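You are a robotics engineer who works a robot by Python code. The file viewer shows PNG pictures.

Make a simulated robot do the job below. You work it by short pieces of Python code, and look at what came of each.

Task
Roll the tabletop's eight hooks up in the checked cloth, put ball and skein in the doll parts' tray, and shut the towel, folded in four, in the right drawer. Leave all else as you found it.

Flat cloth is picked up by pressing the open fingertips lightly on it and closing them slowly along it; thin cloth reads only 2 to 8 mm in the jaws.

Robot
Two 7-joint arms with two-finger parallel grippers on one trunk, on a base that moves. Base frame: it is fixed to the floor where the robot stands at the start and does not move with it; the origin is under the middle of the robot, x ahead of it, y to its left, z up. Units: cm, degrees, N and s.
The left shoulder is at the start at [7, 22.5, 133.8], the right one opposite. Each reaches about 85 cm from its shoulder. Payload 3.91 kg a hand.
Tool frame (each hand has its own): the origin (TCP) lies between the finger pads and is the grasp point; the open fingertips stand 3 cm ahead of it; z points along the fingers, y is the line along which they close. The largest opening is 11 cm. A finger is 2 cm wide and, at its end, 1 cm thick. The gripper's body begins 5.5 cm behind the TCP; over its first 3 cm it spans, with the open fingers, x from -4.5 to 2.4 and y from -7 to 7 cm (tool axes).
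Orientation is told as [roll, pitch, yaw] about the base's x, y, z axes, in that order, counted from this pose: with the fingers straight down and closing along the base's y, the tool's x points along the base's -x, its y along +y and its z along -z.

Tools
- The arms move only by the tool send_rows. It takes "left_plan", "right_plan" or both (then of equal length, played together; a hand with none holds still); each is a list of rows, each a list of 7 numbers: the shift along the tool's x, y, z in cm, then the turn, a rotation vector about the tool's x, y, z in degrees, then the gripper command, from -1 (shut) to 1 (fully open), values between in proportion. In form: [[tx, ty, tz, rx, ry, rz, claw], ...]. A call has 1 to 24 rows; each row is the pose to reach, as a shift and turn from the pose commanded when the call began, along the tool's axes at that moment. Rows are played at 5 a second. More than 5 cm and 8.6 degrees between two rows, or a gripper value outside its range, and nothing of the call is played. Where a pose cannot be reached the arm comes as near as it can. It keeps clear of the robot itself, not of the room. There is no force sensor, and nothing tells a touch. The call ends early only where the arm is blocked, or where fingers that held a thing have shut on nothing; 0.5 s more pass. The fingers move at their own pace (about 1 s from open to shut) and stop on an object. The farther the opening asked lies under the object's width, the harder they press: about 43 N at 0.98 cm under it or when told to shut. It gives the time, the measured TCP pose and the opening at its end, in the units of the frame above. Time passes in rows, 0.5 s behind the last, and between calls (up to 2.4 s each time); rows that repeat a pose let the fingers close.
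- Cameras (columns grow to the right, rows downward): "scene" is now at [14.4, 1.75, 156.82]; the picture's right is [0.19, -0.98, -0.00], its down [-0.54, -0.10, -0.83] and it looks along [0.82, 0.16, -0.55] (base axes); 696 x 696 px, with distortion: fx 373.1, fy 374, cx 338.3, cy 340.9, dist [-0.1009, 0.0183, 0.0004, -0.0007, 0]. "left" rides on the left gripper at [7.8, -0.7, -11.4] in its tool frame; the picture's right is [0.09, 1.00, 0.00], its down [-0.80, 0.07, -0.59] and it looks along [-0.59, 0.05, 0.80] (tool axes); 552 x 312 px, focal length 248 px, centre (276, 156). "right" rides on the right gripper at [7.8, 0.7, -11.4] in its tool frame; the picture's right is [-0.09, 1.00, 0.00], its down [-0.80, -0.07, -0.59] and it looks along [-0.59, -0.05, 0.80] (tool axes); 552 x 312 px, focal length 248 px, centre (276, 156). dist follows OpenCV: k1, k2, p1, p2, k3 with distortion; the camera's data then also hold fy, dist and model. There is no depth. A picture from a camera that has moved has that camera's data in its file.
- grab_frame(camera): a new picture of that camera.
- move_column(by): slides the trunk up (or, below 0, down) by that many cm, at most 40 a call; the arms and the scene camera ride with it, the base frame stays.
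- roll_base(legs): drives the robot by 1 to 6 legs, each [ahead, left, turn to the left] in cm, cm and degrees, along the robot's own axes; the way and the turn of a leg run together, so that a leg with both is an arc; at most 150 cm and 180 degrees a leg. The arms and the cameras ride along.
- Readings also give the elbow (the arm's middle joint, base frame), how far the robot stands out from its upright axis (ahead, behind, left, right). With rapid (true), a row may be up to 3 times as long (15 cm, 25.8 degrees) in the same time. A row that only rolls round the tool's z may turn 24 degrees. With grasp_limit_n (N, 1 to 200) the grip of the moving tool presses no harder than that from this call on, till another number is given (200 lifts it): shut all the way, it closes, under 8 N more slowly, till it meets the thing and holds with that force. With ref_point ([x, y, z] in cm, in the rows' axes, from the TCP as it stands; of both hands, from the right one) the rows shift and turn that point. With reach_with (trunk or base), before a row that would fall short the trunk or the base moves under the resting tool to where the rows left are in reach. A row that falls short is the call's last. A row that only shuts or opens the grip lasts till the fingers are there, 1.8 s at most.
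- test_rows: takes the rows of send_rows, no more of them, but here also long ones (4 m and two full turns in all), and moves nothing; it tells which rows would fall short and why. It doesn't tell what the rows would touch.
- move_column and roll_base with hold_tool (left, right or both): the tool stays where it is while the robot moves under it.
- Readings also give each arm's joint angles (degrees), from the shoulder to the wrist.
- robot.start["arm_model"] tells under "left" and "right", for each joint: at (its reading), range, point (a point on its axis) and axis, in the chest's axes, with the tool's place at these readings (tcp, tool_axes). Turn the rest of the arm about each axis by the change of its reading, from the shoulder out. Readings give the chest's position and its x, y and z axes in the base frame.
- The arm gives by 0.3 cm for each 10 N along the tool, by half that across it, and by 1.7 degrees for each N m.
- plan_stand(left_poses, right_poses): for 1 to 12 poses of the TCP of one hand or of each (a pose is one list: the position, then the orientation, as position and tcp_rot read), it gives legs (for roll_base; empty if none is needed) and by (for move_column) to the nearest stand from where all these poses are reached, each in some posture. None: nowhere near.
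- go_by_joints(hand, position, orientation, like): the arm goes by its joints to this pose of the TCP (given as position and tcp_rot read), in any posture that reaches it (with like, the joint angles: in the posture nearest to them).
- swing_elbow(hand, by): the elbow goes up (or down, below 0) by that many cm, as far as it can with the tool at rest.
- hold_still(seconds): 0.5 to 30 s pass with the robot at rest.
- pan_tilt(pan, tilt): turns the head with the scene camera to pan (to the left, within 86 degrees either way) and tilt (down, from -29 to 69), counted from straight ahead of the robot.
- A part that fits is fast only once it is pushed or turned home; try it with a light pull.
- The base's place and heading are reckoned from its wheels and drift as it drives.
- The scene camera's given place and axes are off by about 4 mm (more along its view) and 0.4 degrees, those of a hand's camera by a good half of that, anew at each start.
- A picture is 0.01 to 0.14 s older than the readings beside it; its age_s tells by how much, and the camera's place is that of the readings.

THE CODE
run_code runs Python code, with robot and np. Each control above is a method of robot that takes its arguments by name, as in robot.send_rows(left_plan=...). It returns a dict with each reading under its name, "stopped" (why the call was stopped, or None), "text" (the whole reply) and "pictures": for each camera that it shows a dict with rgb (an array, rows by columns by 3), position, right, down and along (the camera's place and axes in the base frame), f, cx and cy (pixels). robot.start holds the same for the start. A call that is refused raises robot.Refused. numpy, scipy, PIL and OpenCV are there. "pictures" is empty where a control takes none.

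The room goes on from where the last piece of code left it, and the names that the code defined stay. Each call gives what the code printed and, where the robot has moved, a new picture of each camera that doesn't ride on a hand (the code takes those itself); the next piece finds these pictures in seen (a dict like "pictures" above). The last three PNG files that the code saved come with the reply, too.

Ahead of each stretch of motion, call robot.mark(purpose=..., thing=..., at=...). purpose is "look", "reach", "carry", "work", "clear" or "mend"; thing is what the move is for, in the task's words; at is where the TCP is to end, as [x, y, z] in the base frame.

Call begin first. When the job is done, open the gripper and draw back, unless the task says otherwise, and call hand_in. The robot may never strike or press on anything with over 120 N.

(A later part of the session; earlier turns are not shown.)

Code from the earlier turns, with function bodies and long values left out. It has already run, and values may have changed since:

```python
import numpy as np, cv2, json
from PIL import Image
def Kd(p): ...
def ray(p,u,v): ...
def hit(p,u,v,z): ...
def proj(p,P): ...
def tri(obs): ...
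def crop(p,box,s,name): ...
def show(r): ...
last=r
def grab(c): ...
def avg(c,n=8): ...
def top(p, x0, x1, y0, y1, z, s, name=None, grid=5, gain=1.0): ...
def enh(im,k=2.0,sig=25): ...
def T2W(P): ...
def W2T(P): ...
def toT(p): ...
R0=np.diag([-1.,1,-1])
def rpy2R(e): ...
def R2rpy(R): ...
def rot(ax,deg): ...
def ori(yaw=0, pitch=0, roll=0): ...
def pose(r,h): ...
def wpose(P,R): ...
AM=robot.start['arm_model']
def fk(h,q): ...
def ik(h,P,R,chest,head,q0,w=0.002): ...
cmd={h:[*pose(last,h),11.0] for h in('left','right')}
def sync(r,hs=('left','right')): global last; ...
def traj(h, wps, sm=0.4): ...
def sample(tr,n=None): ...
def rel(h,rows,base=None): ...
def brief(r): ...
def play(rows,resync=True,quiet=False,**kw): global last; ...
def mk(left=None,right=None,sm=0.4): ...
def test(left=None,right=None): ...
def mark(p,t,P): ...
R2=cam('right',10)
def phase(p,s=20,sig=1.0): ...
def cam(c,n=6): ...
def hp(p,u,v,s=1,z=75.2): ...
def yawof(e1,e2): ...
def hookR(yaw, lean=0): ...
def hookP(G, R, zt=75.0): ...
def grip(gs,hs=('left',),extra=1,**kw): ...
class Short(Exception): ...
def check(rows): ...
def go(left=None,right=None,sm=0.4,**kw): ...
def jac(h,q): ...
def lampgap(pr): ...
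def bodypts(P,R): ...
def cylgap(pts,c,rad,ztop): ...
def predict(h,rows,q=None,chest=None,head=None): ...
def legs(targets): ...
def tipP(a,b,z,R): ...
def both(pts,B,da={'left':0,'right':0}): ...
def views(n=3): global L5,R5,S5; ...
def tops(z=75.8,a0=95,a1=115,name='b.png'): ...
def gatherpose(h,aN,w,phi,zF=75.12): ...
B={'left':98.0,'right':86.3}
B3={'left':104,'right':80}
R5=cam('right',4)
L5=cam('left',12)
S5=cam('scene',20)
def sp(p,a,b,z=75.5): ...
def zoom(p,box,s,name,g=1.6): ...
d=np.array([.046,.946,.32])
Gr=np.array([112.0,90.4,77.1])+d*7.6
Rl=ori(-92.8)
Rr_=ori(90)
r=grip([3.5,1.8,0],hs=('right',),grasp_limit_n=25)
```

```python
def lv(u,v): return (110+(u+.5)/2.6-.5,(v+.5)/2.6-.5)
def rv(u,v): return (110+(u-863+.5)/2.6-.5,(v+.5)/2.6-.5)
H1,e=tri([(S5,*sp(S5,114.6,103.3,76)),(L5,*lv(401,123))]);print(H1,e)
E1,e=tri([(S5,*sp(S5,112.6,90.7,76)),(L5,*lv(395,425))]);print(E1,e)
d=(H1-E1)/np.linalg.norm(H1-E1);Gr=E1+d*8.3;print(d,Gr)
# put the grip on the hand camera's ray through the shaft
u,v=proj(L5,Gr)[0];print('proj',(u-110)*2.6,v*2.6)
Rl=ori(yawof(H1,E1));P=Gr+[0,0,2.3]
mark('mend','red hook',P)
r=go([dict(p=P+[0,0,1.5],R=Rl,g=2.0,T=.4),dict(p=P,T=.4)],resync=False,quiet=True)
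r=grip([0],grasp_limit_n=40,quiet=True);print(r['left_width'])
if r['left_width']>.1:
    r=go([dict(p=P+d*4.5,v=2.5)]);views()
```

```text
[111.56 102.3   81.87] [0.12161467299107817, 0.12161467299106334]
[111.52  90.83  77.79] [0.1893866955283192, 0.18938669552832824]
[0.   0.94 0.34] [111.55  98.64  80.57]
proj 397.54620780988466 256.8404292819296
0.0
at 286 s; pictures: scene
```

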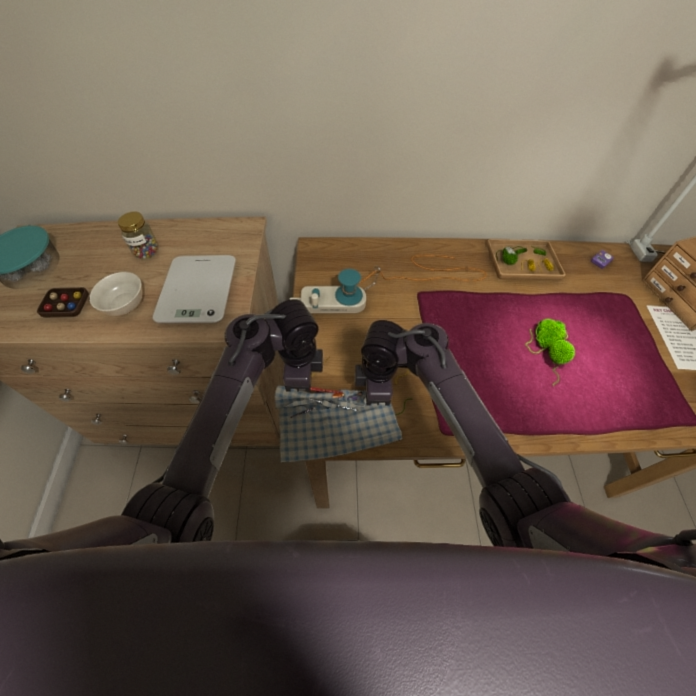

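```python
SOFF=np.array([0.75,0.75,0])
def cam(c,n=6):
    p=toT(avg(c,n))
    if c=='left': p['position']=p['position']-0.1*p['down']+0.03*p['right']
    if c=='right': p['position']=p['position']+0.3*p['right']-0.03*p['down']
    if c=='scene': p['position']=p['position']-SOFF
    return p
Lold=L5;Sold=dict(S5);uvH=sp(S5,114.6,103.3,76);uvE=sp(S5,112.6,90.7,76);Sold['position']=S5['position']-SOFF
print(tri([(Sold,*uvH),(Lold,*lv(401,123))]),tri([(Sold,*uvE),(Lold,*lv(395,425))]))
sync(last,['left']);views()
```

```text
(array([111.55, 101.86,  80.35]), [0.019937445369805497, 0.019937445369764786]) (array([111.41,  90.02,  76.67]), [0.10757458191229478, 0.10757458191226246])
at 286 s; pictures: a.png, c.png
```

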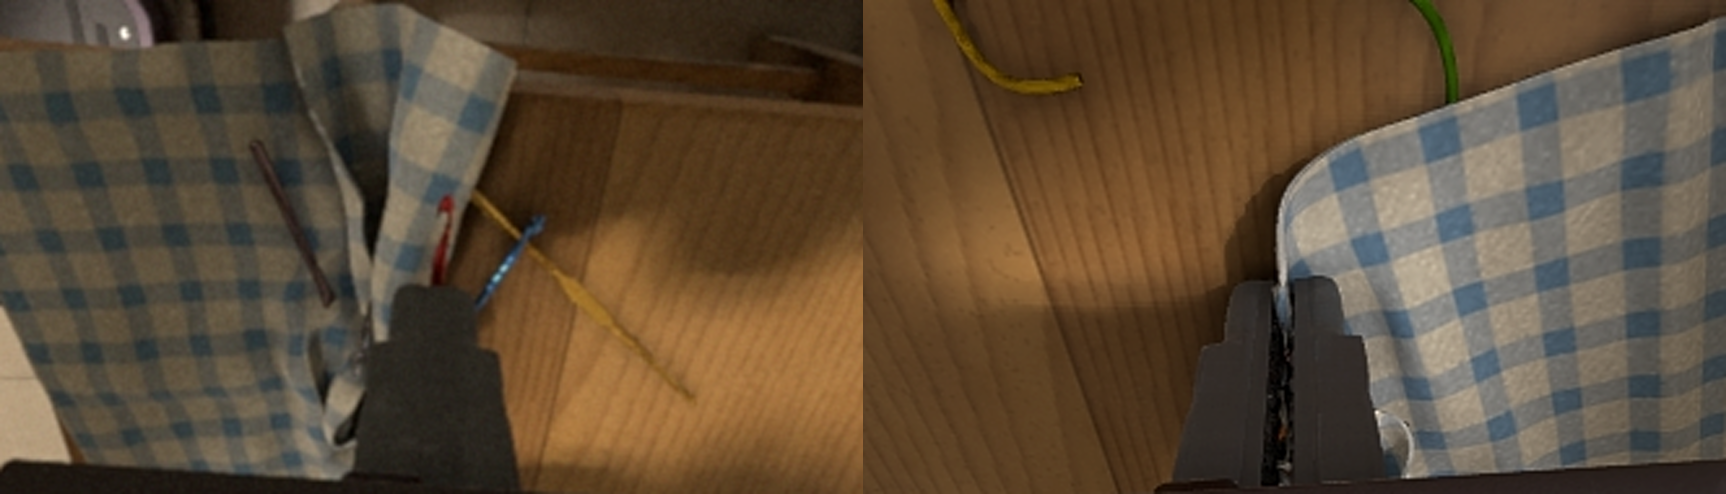

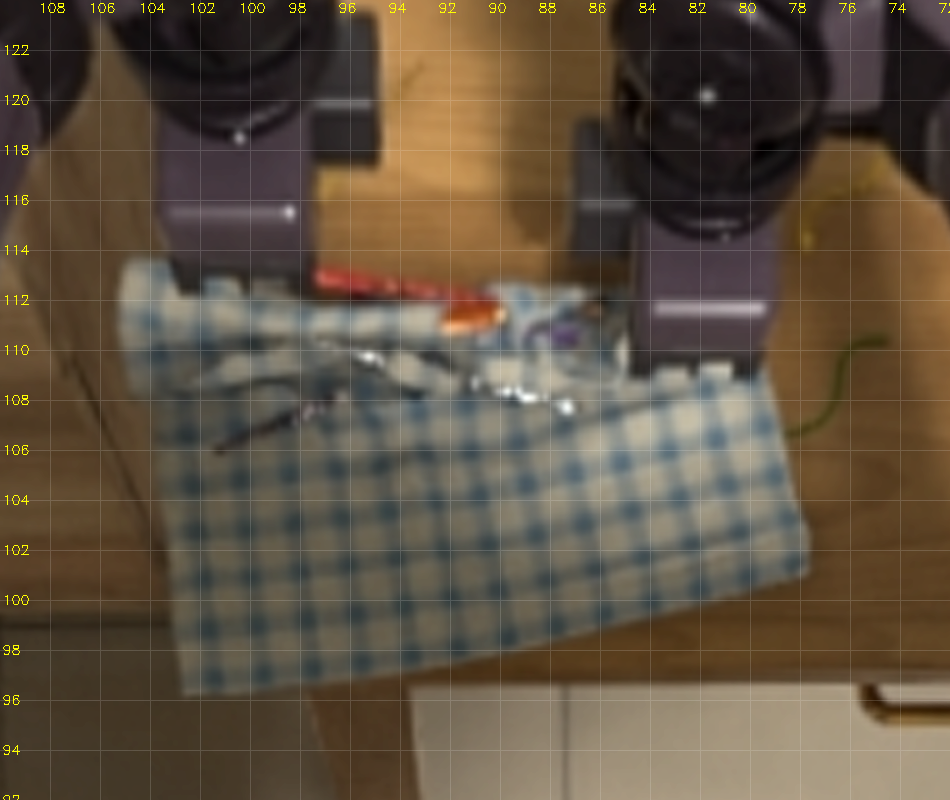

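```python
print('red',tri([(Lold,*lv(401,123)),(L5,*lv(447,198))]),'blue',tri([(Lold,*lv(510,158)),(L5,*lv(541,217))]),'grey',tri([(Lold,*lv(232,93)),(L5,*lv(254,143))]))
H1=np.array([111.55,101.9,80.4]);E1=np.array([111.41,90.1,76.75]);d=(H1-E1)/np.linalg.norm(H1-E1);Gr=E1+d*8.6;print(Gr,d)
Rl=ori(-90.7);P=Gr+[0,0,2.3]
mark('mend','red hook',P)
r=grip([2.0],extra=0,quiet=True)
r=go([dict(p=P,R=Rl,T=.5)],resync=False,quiet=True)
r=grip([0],grasp_limit_n=40,quiet=True);print(r['left_width'])
if r['left_width']>.1:
    r=go([dict(p=P+d*4.5,v=2.5)])
views()
```

```text
red (array([111.57, 101.81,  80.13]), [0.023899877166648556, 0.02389987716665973]) blue (array([114.89,  99.61,  74.52]), [0.007944041697481403, 0.007944041697476601]) grey (array([106.24, 101.24,  74.97]), [0.01561034492787873, 0.015610344927855369])
[111.51  98.32  79.29] [0.01 0.96 0.3 ]
0.19
left [111.59 102.49  82.89] rpy [  0.2  -0.3 -90.8] w 0.19 q [16.2, -3.1, -6.0, 74.8, -51.6, -91.3, -32.6] elb [ 79. 112. 103.]
right [110.99  83.54  78.19] rpy [-0.1 -0.5 90.1] w 0.34 q [21.1, 2.4, -20.0, 64.1, -53.2, -78.1, -19.4] elb [ 81.  69. 104.]
t 292.3 chest [ 62.13  91.61 131.43] head 0.0 stopped None
at 293 s; pictures: scene, a.png, c.png
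```

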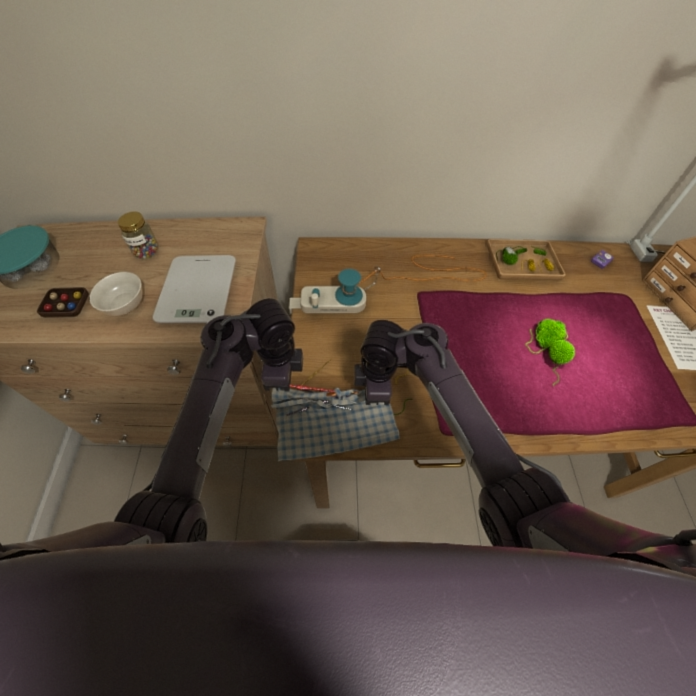

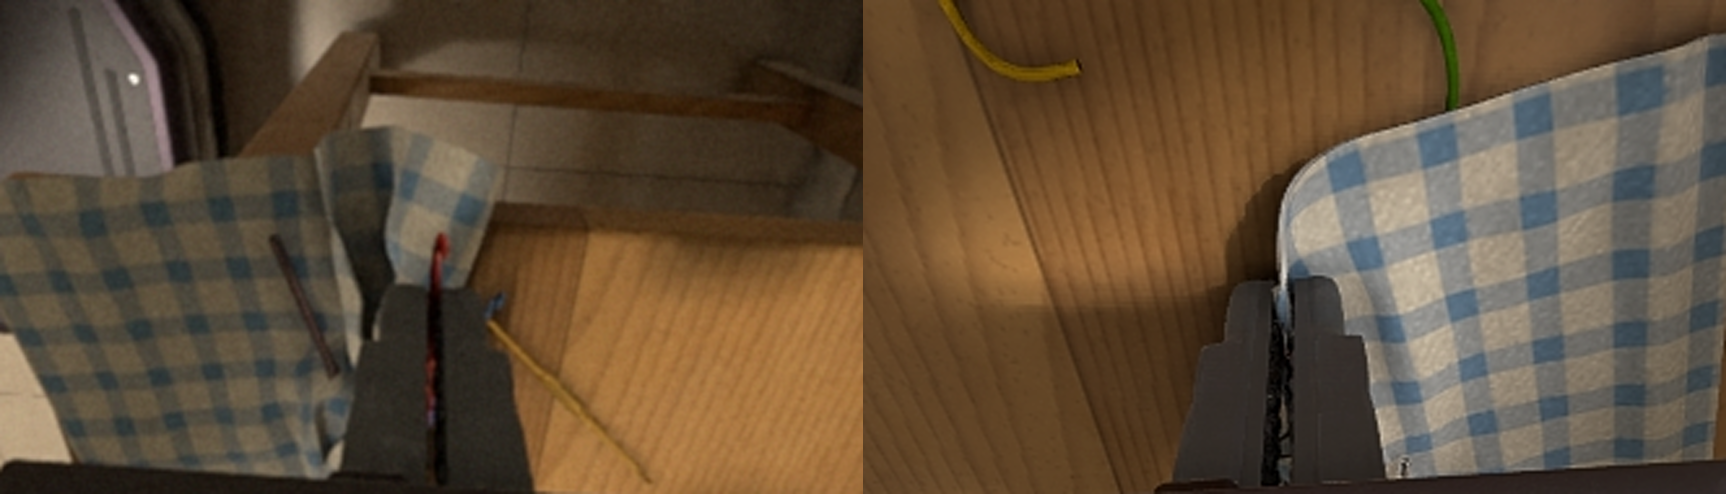

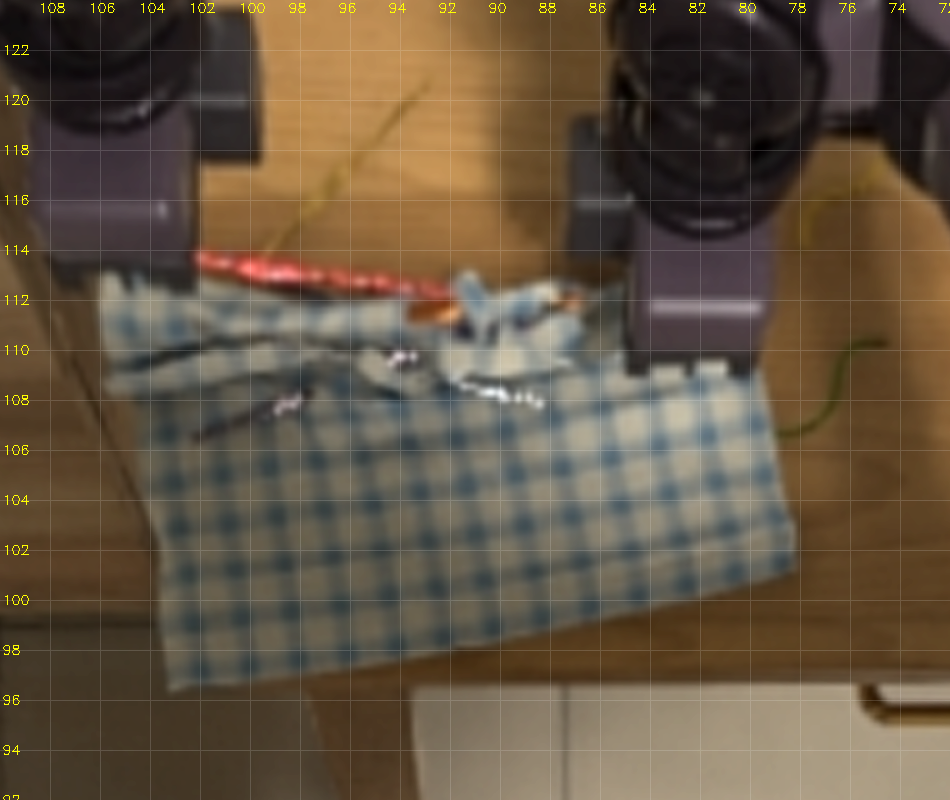

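```python
import inspect
views()
print(cmd)
```

```text
{'left': [array([111.59, 102.49,  82.89]), array([[ 0.01,  1.  ,  0.  ],
       [ 1.  , -0.01, -0.01],
       [-0.01,  0.  , -1.  ]]), 0.0], 'right': [array([111. ,  83.2,  78.1]), array([[-0., -1.,  0.],
       [-1.,  0.,  0.],
       [-0.,  0., -1.]]), 0]}
at 293 s; pictures: a.png, c.png
```

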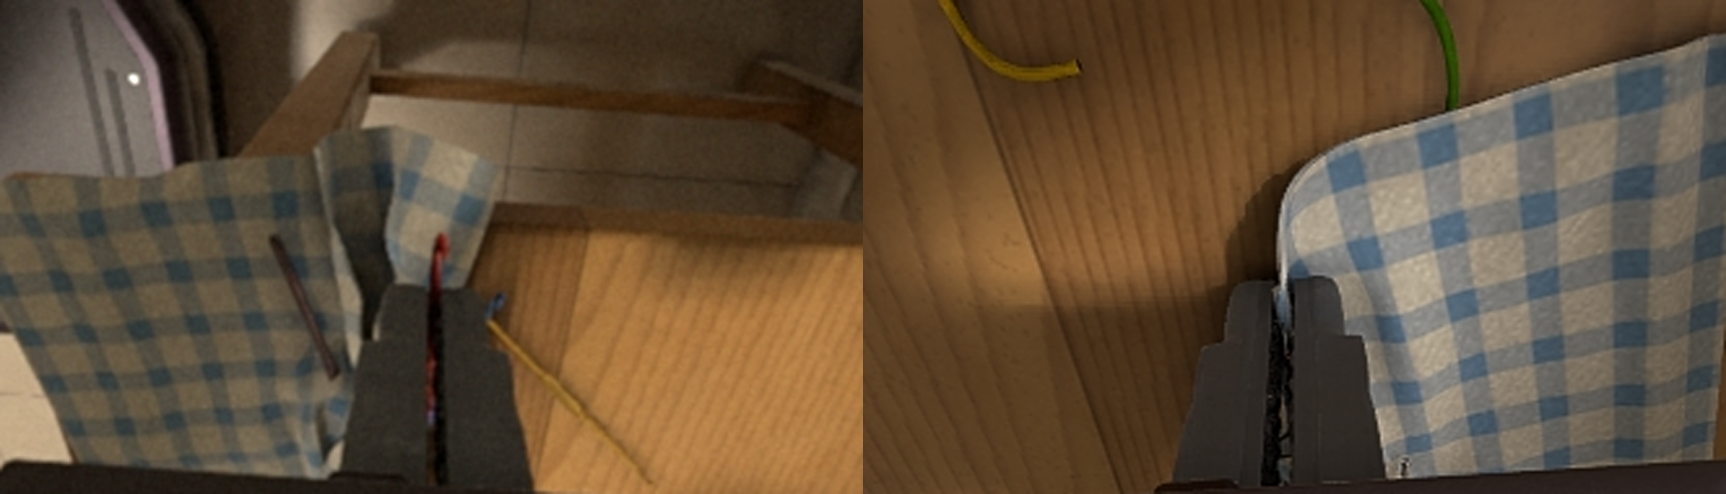

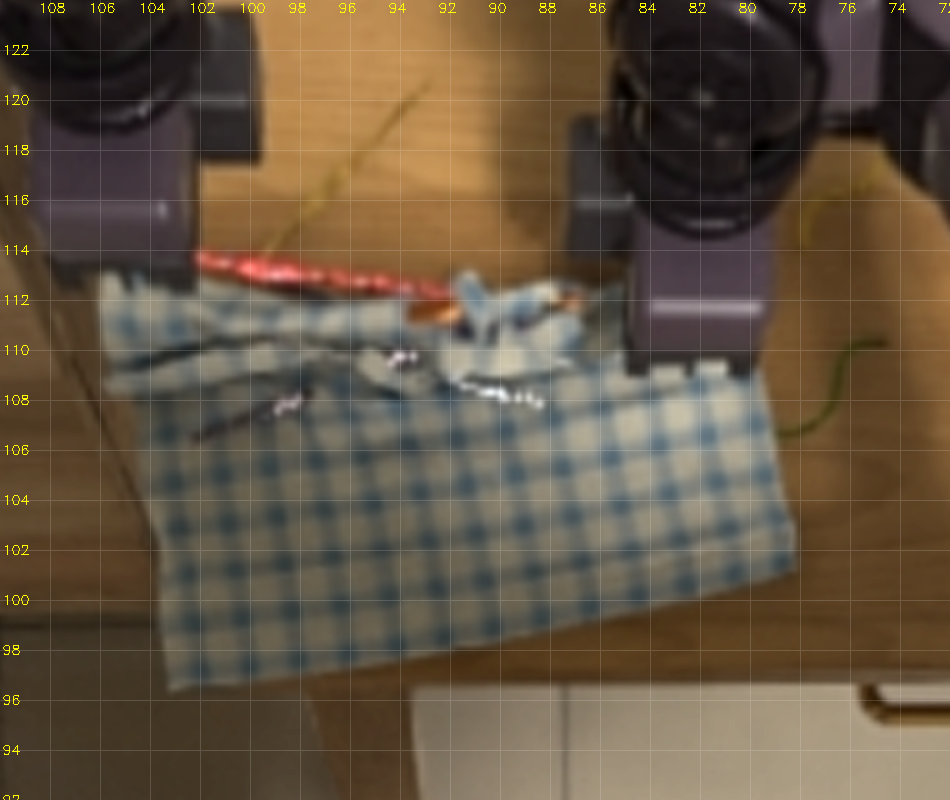

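```python
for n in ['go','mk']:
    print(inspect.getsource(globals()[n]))
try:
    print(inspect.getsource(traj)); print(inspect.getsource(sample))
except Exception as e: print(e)
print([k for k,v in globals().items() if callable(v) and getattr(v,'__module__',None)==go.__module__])
Image.fromarray(S5['rgb']).resize((1392,1392),Image.BICUBIC).save('s.png')
```

```text
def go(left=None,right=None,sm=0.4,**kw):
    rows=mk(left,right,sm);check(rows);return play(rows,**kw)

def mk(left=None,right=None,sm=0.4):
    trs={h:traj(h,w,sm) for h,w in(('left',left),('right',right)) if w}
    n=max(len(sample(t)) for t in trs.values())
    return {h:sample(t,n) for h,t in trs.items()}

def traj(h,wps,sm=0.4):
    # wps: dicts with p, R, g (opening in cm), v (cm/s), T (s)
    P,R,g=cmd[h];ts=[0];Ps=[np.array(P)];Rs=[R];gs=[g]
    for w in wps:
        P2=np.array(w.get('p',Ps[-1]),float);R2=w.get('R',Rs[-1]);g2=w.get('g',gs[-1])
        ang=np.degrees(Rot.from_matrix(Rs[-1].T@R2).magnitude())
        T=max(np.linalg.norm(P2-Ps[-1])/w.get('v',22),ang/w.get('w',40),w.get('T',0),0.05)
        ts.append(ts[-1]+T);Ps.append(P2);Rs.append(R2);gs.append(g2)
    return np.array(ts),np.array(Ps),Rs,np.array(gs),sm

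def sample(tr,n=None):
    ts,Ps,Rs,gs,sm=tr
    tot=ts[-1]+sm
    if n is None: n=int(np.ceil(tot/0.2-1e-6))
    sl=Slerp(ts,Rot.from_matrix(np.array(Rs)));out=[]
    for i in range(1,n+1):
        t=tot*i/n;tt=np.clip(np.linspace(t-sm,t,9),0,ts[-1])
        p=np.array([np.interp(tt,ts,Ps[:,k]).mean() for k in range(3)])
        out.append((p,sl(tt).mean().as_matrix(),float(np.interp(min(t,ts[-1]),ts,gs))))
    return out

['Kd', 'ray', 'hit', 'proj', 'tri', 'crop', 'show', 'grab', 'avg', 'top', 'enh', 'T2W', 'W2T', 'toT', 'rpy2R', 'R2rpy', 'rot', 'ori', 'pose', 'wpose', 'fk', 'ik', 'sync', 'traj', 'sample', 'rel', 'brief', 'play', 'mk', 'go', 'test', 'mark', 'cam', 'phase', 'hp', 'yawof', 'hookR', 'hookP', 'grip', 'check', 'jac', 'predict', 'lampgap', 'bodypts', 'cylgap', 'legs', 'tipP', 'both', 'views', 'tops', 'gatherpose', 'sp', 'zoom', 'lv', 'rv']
at 293 s; pictures: s.png
```

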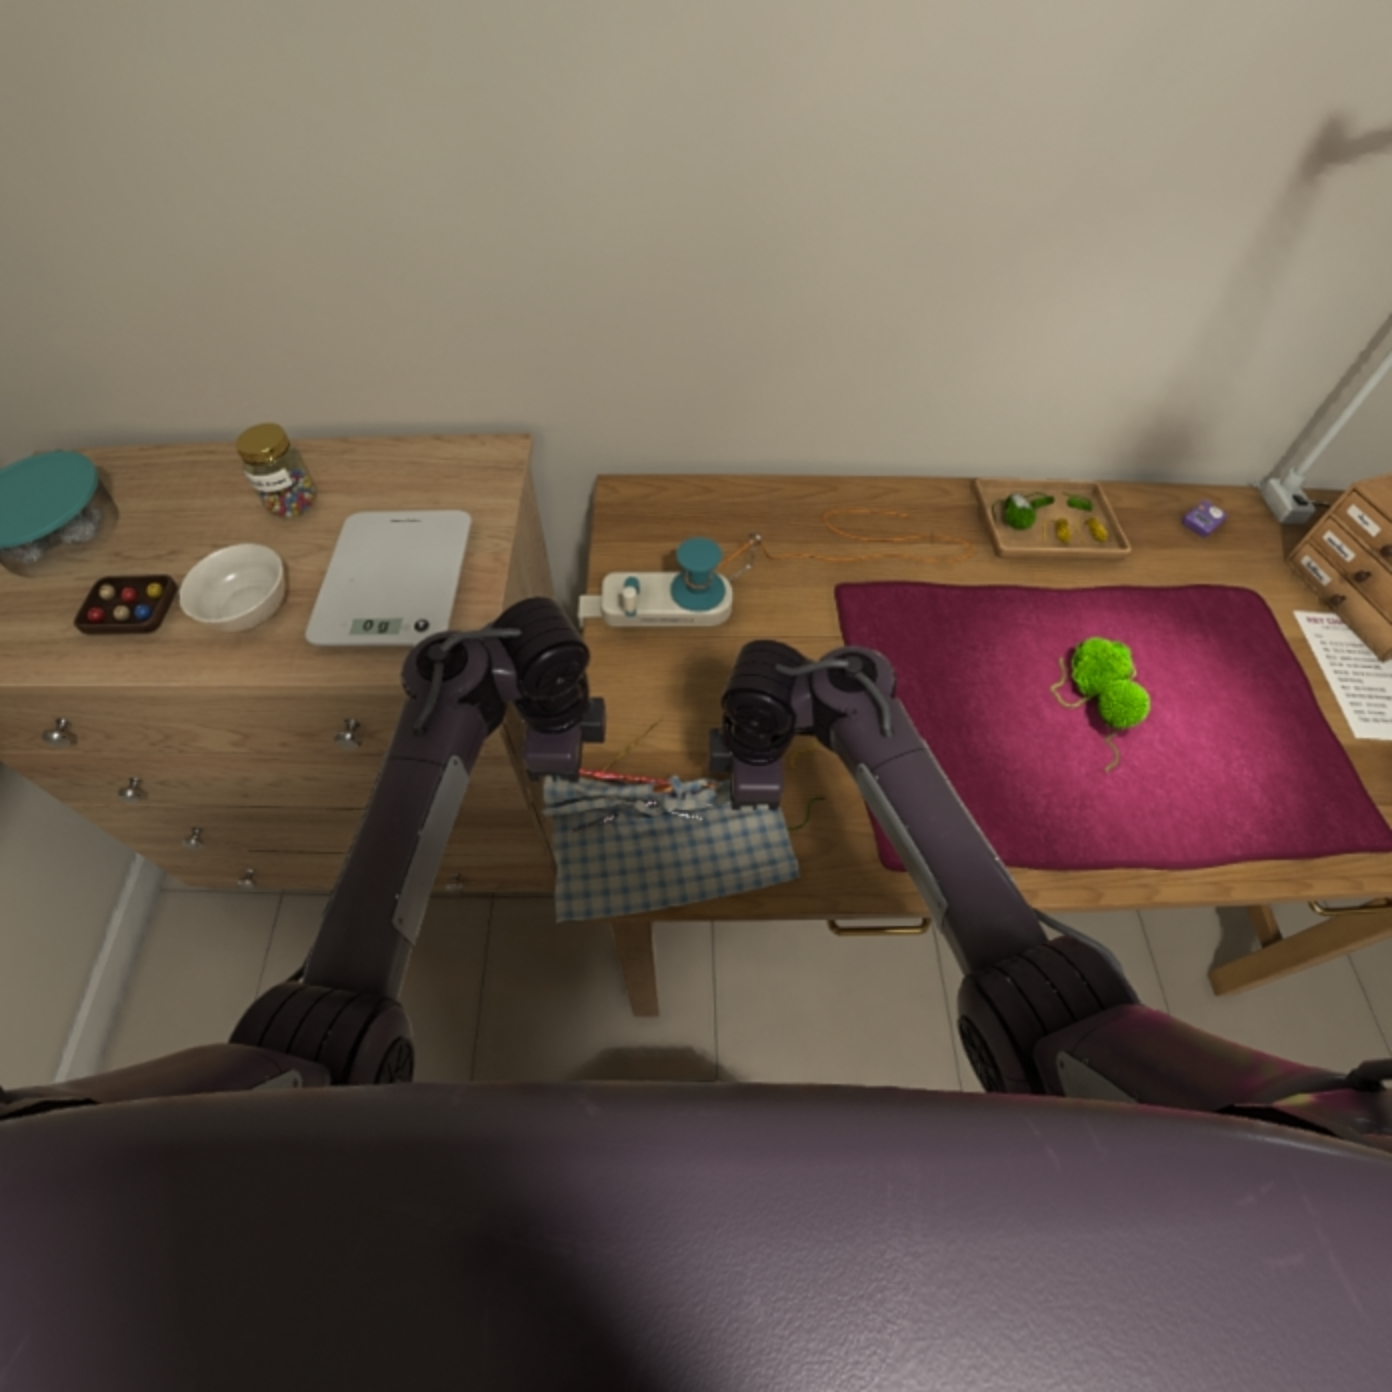

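```python
d=np.array([0.01,0.96,0.30]);P=cmd['left'][0]+2.5*d
mark('mend','red hook',P)
r=go(left=[dict(p=P,v=3)],resync=False)
views()
zoom(S5,(260,360,400,440),9,'b.png',1.4)
```

```text
left [111.57 105.09  83.65] rpy [  0.1   0.  -90.7] w 0.22 q [15.2, -3.4, -1.2, 77.2, -53.9, -93.7, -34.9] elb [ 78. 112. 103.]
right [110.96  83.32  78.14] rpy [ 0.  -0.1 90. ] w 0.34 q [21.1, 2.5, -20.1, 64.0, -53.1, -78.3, -19.4] elb [ 81.  68. 104.]
t 294.5 chest [ 62.12  91.63 131.43] head -0.1 stopped None
at 294 s; pictures: scene, a.png, c.png, b.png
```

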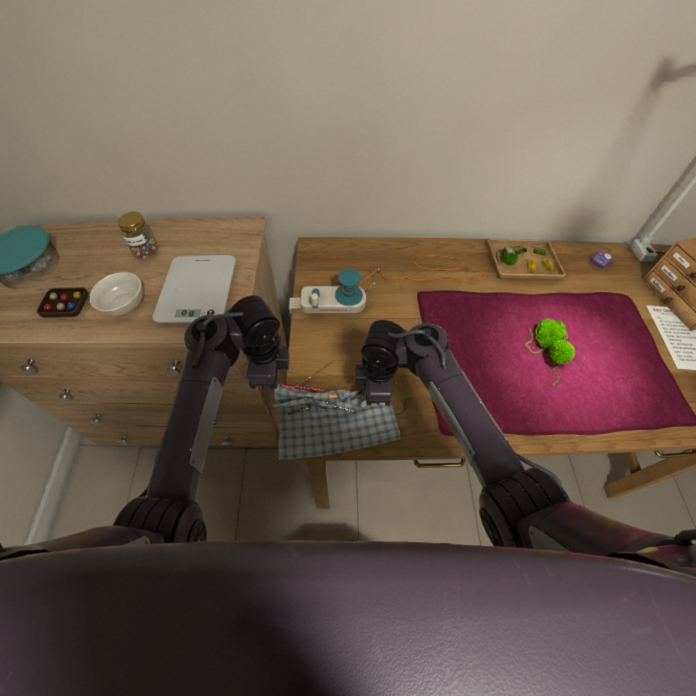

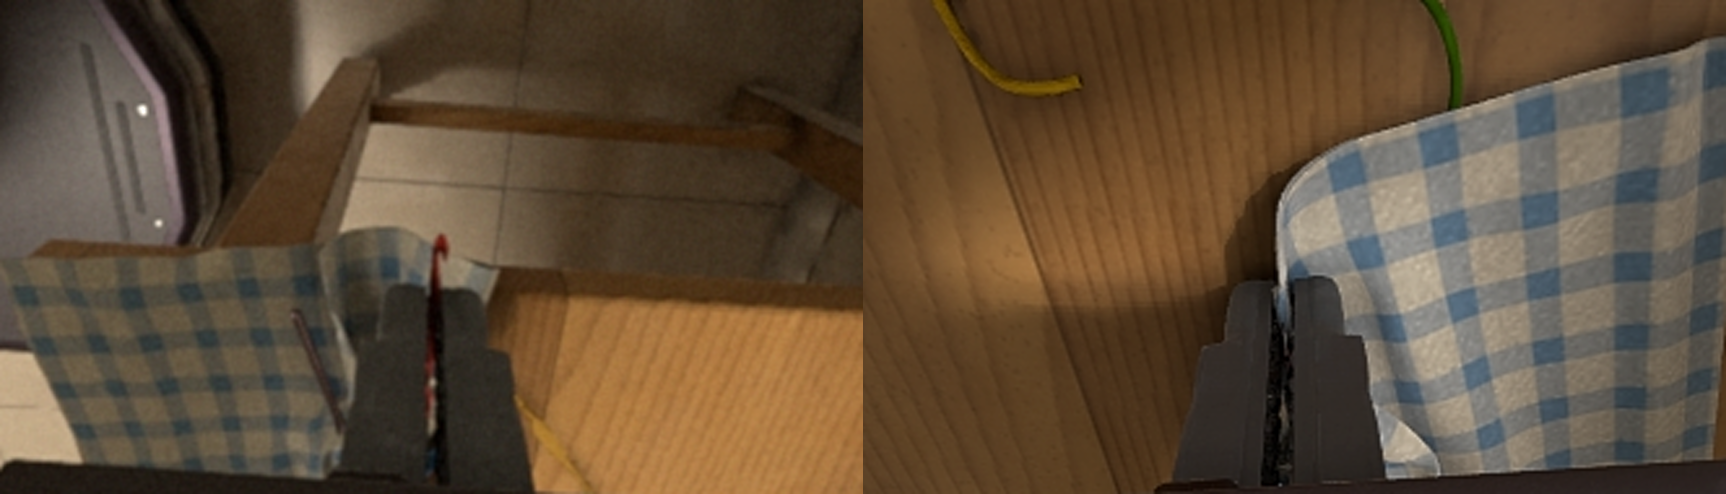

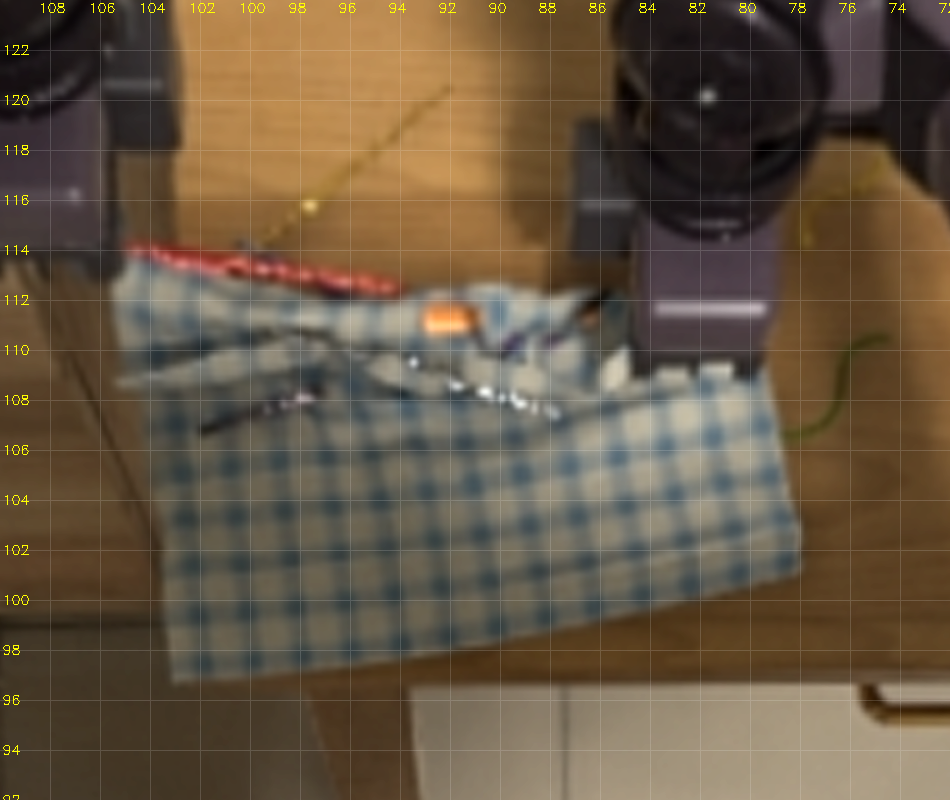

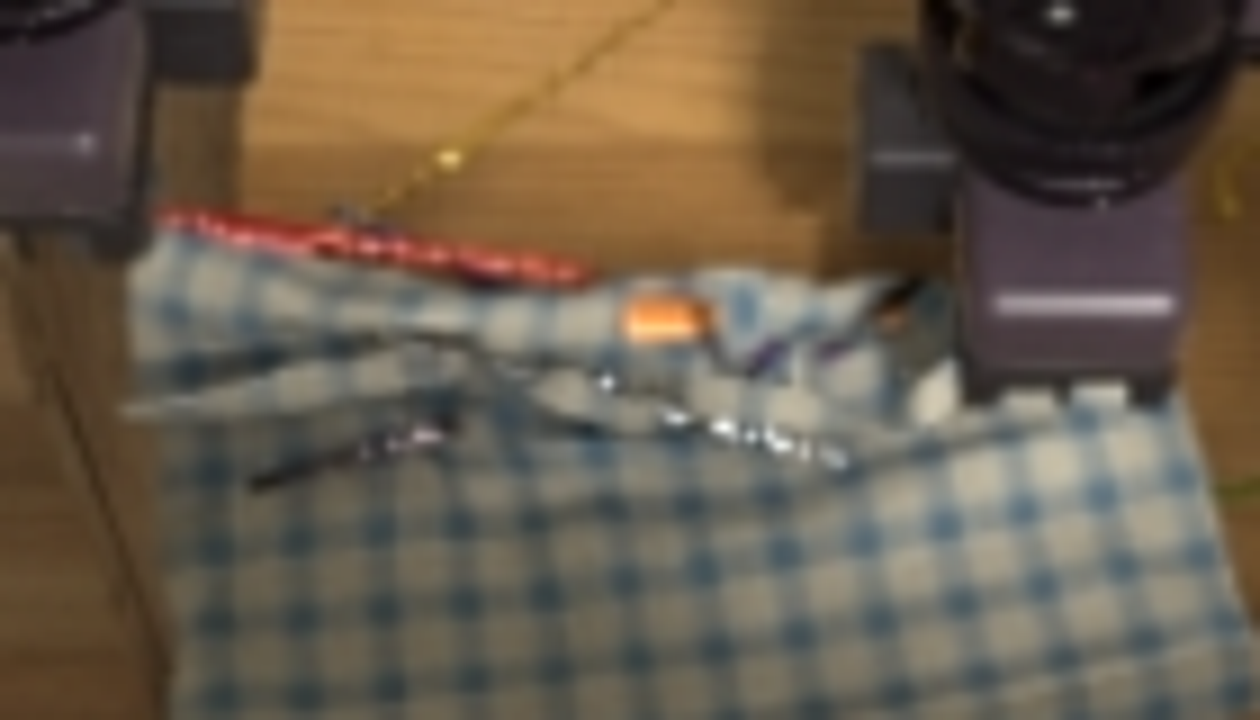

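```python
for h in('left','right'):
    m=AM[h];print(h,'range',m['range']);print(np.array(m['point']).round(1));print(np.array(m['axis']).round(2));print(m['at'],m['tcp'],m['tool_axes'])
```

```text
left range [[-66.0, 170.0], [-23.0, 147.0], [-147.0, 147.0], [2.0, 144.0], [-84.0, 84.0], [-115.0, 115.0], [-172.0, 172.0]]
[[  6.5  15.5   0. ]
 [  6.5  22.5   0. ]
 [  6.9  22.5  -8.9]
 [  9.7  23.2 -29.8]
 [ 36.8  32.1 -29.8]
 [ 44.2  33.3 -29.3]
 [ 44.2  33.3 -34.8]]
[[ 0.   -1.   -0.  ]
 [ 1.    0.    0.04]
 [-0.04 -0.    1.  ]
 [ 0.31 -0.95  0.01]
 [-0.07 -0.01  1.  ]
 [ 0.17 -0.99  0.  ]
 [-0.01 -0.    1.  ]]
[2.19, 0.09, 18.2, 91.76, -8.7, -93.78, -9.48] [44.3, 33.31, -48.27] [[-1.0, -0.0005, -0.0061], [-0.0005, 1.0, 0.0006], [0.0061, 0.0006, -1.0]]
right range [[-66.0, 170.0], [-23.0, 147.0], [-147.0, 147.0], [2.0, 144.0], [-84.0, 84.0], [-115.0, 115.0], [-172.0, 172.0]]
[[  6.5 -15.5   0. ]
 [  6.5 -22.5   0. ]
 [ 13.6 -27.1  -3.2]
 [ 30.9 -36.1 -11.2]
 [ 44.4 -12.8 -20.8]
 [ 42.2 -11.3 -27.8]
 [ 42.2 -11.3 -33.3]]
[[ 0.   -1.   -0.  ]
 [-0.41  0.   -0.91]
 [ 0.78 -0.51 -0.35]
 [ 0.46  0.1   0.88]
 [ 0.78 -0.51 -0.35]
 [ 0.55  0.84  0.  ]
 [ 0.01  0.   -1.  ]]
[65.47, 30.55, -96.45, 89.69, -70.25, -21.05, 146.72] [42.32, -11.3, -46.84] [[-1.0, 0.0008, -0.0078], [0.0008, 1.0, 0.0001], [0.0078, 0.0001, -1.0]]
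at 294 s; pictures: none, as the robot has not moved
```

```python
P,R=pose(last,'left')
def onplane(p,u,v,P,n):
    r=ray(p,u,v);o=np.array(p['position']);return o+r*((P-o)@n)/(r@n)
def bz(u,v,box=(260,360),s=9): return (box[0]+(u+.5)/s-.5,box[1]+(v+.5)/s-.5)
for u,v in((596,277),(360,245),(160,214)):
    print(onplane(S5,*bz(u,v),P,R[:,1]).round(2))
print('tcp',P,'tip',P+3*R[:,2])
Image.fromarray(np.hstack([top(L5,94,116,86,108,75.2,38,grid=1,gain=1.9),top(R5,94,116,72,94,75.2,38,grid=1,gain=1.4)])).save('b.png')
```

```text
[111.44  93.71  77.85]
[111.5   99.35  79.35]
[111.56 104.    80.78]
tcp [111.57 105.09  83.65] tip [111.57 105.09  80.65]
at 294 s; pictures: b.png
```

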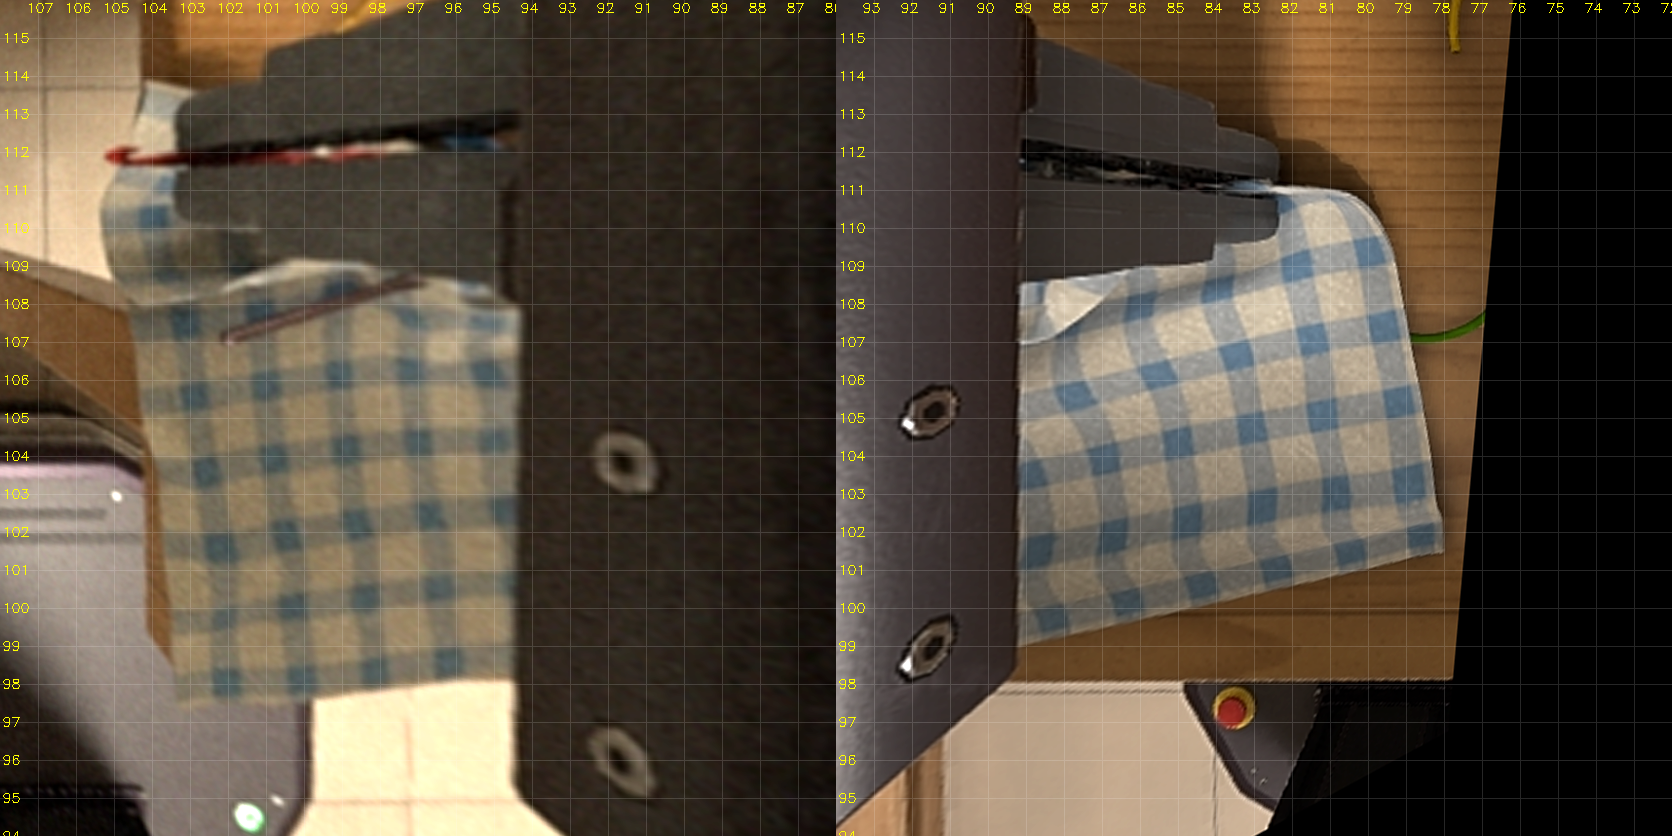

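```python
R1=hookR(-81,16);P1=hookP((102.8,96.1),R1,75.3)
mark('carry','red hook',P1)
r=go(left=[dict(p=cmd['left'][0]+[-3,-1,1.2],R=hookR(-87,8),v=10),dict(p=P1+[0,0,3],R=R1,v=12),dict(p=P1,v=5)],resync=False,quiet=True)
R2=hookR(-74,0);P2=hookP((107.4,100.8),R2,75.25)
mark('clear','red hook',P2+[0,0,4])
r=grip([1.0,1.2],extra=1,quiet=True)
r=go(left=[dict(p=P1+[0,0.5,2.5],v=8),dict(p=P2+[0,0,3.5],R=R2,v=10)],resync=False)
views();tops(75.4,95,117)
```

```text
Traceback (most recent call last):
  File "code75", line 3, in <module>
    r=go(left=[dict(p=cmd['left'][0]+[-3,-1,1.2],R=hookR(-87,8),v=10),dict(p=P1+[0,0,3],R=R1,v=12),dict(p=P1,v=5)],resync=False,quiet=True)
  File "code32", line 8, in go
    rows=mk(left,right,sm);check(rows);return play(rows,**kw)
                           ~~~~~^^^^^^
  File "code32", line 6, in check
    if 'every row' not in r['text']: raise Short(r['text'])
                                     ^^^^^^^^^^^^^^^^^^^^^^
Short: left hand would fall short: row 5, 6, 7, 8, 9, 10, 11 (row 5: the arm would meet the robot's body; short by 2.4 cm and 2.0 degrees; another posture of the arm reaches the last pose; with reach_with the robot looks for a place from which the rows are in reach)
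at 294 s; pictures: scene
```

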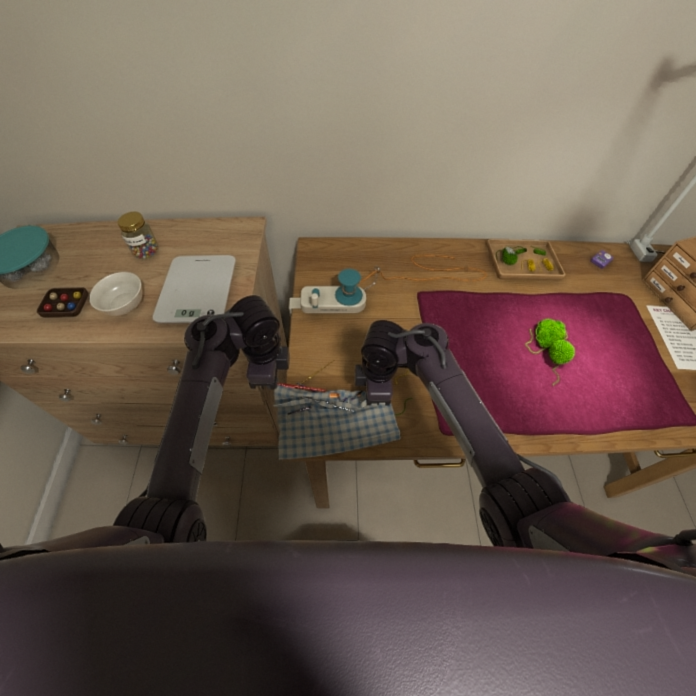

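```python
def hR(yaw,lean=0,fw=0):
    # hand closing across the hook; lean along the hook to camera side; fw: fingers lean away from the robot about the hook's axis
    return rot('z',yaw)@rot('x',fw*(1 if np.sin(np.radians(yaw))<0 else -1))@rot('y',-lean)@R0
print(hR(-90,0,10)[:,2],hR(90,0,10)[:,2])
for fw in(0,8,15):
    R1=hR(-81,16,fw);P1=tipP(102.8,96.1,75.6,R1)
    w=[dict(p=cmd['left'][0]+[-3,-1,1.0],R=hR(-87,8,fw*.6),v=10),dict(p=P1+[0,0,2.5],R=R1,v=12),dict(p=P1,v=5)]
    rows=mk(w);pr=predict('left',rows['left'])
    print(fw,[ (p[0].round(0).tolist(),p[1][3].round(0).tolist()) for p in pr[3::3]])
    test(w)
```

```text
[ 0.17  0.   -0.98] [ 0.17 -0.   -0.98]
0 [([6.0, -12.0, 7.0, 87.0, -57.0, -92.0, -35.0], [74.0, 108.0, 102.0]), ([-2.0, -9.0, -1.0, 90.0, -53.0, -82.0, -28.0], [70.0, 109.0, 102.0]), ([-2.0, -5.0, -6.0, 86.0, -49.0, -76.0, -27.0], [69.0, 111.0, 102.0])]
11 rows: left hand would fall short: row 5, 6, 7, 8, 9, 10, 11 (row 5: the arm would meet the robot's body; short by 2.3 cm and 2.0 degrees; another posture of the arm reaches the last pose; with reach_with the robot looks for a place from which the rows are in reach)
8 [([2.0, -5.0, 0.0, 91.0, -55.0, -85.0, -31.0], [72.0, 111.0, 102.0]), ([-5.0, 2.0, -13.0, 95.0, -45.0, -72.0, -25.0], [68.0, 115.0, 101.0]), ([-5.0, 6.0, -18.0, 93.0, -39.0, -66.0, -25.0], [68.0, 117.0, 102.0])]
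11 rows: every row is in reach
15 [([0.0, 2.0, -7.0, 95.0, -51.0, -78.0, -28.0], [71.0, 115.0, 101.0]), ([-6.0, 13.0, -24.0, 100.0, -33.0, -65.0, -24.0], [68.0, 120.0, 102.0]), ([-5.0, 15.0, -29.0, 97.0, -26.0, -60.0, -24.0], [68.0, 121.0, 102.0])]
11 rows: every row is in reach
at 294 s; pictures: scene
```

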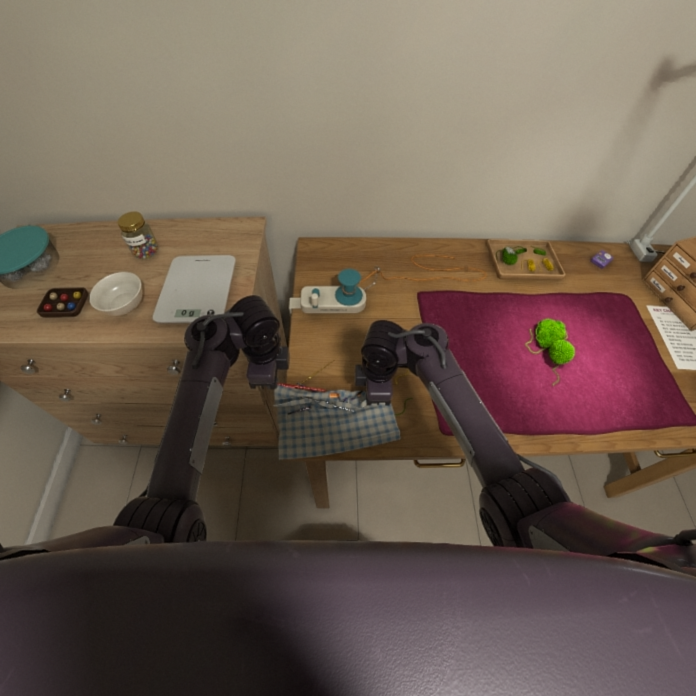

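```python
R1=hR(-81,16,9);P1=tipP(102.9,96.1,75.75,R1)
mark('carry','red hook',P1)
r=go(left=[dict(p=cmd['left'][0]+[-3,-1,1.0],R=hR(-87,8,6),v=10),dict(p=P1+[0,0,2.5],R=R1,v=12),dict(p=P1,v=5)],resync=False,quiet=True)
R2=hookR(-74,0);P2=hookP((107.4,100.8),R2,75.25)
mark('clear','red hook',P2+[0,0,3])
r=grip([1.0,1.2],extra=1,quiet=True)
r=go(left=[dict(p=P1+[0,0.5,2.5],v=8),dict(p=P2+[0,0,3],R=R2,v=10)],resync=False)
views();tops(75.4,95,117)
```

```text
left [107.4  100.99  81.26] rpy [ -0.2   0.4 -73.9] w 1.02 q [8.2, -2.1, -11.3, 82.1, -43.2, -91.0, -19.3] elb [ 75. 113. 102.]
right [110.96  83.35  78.14] rpy [-0.1 -0.1 90. ] w 0.34 q [21.1, 2.5, -20.0, 64.0, -53.1, -78.3, -19.4] elb [ 81.  69. 104.]
t 300.0 chest [ 62.1   91.6  131.41] head 0.0 stopped None
at 300 s; pictures: scene, a.png, c.png, b.png
```

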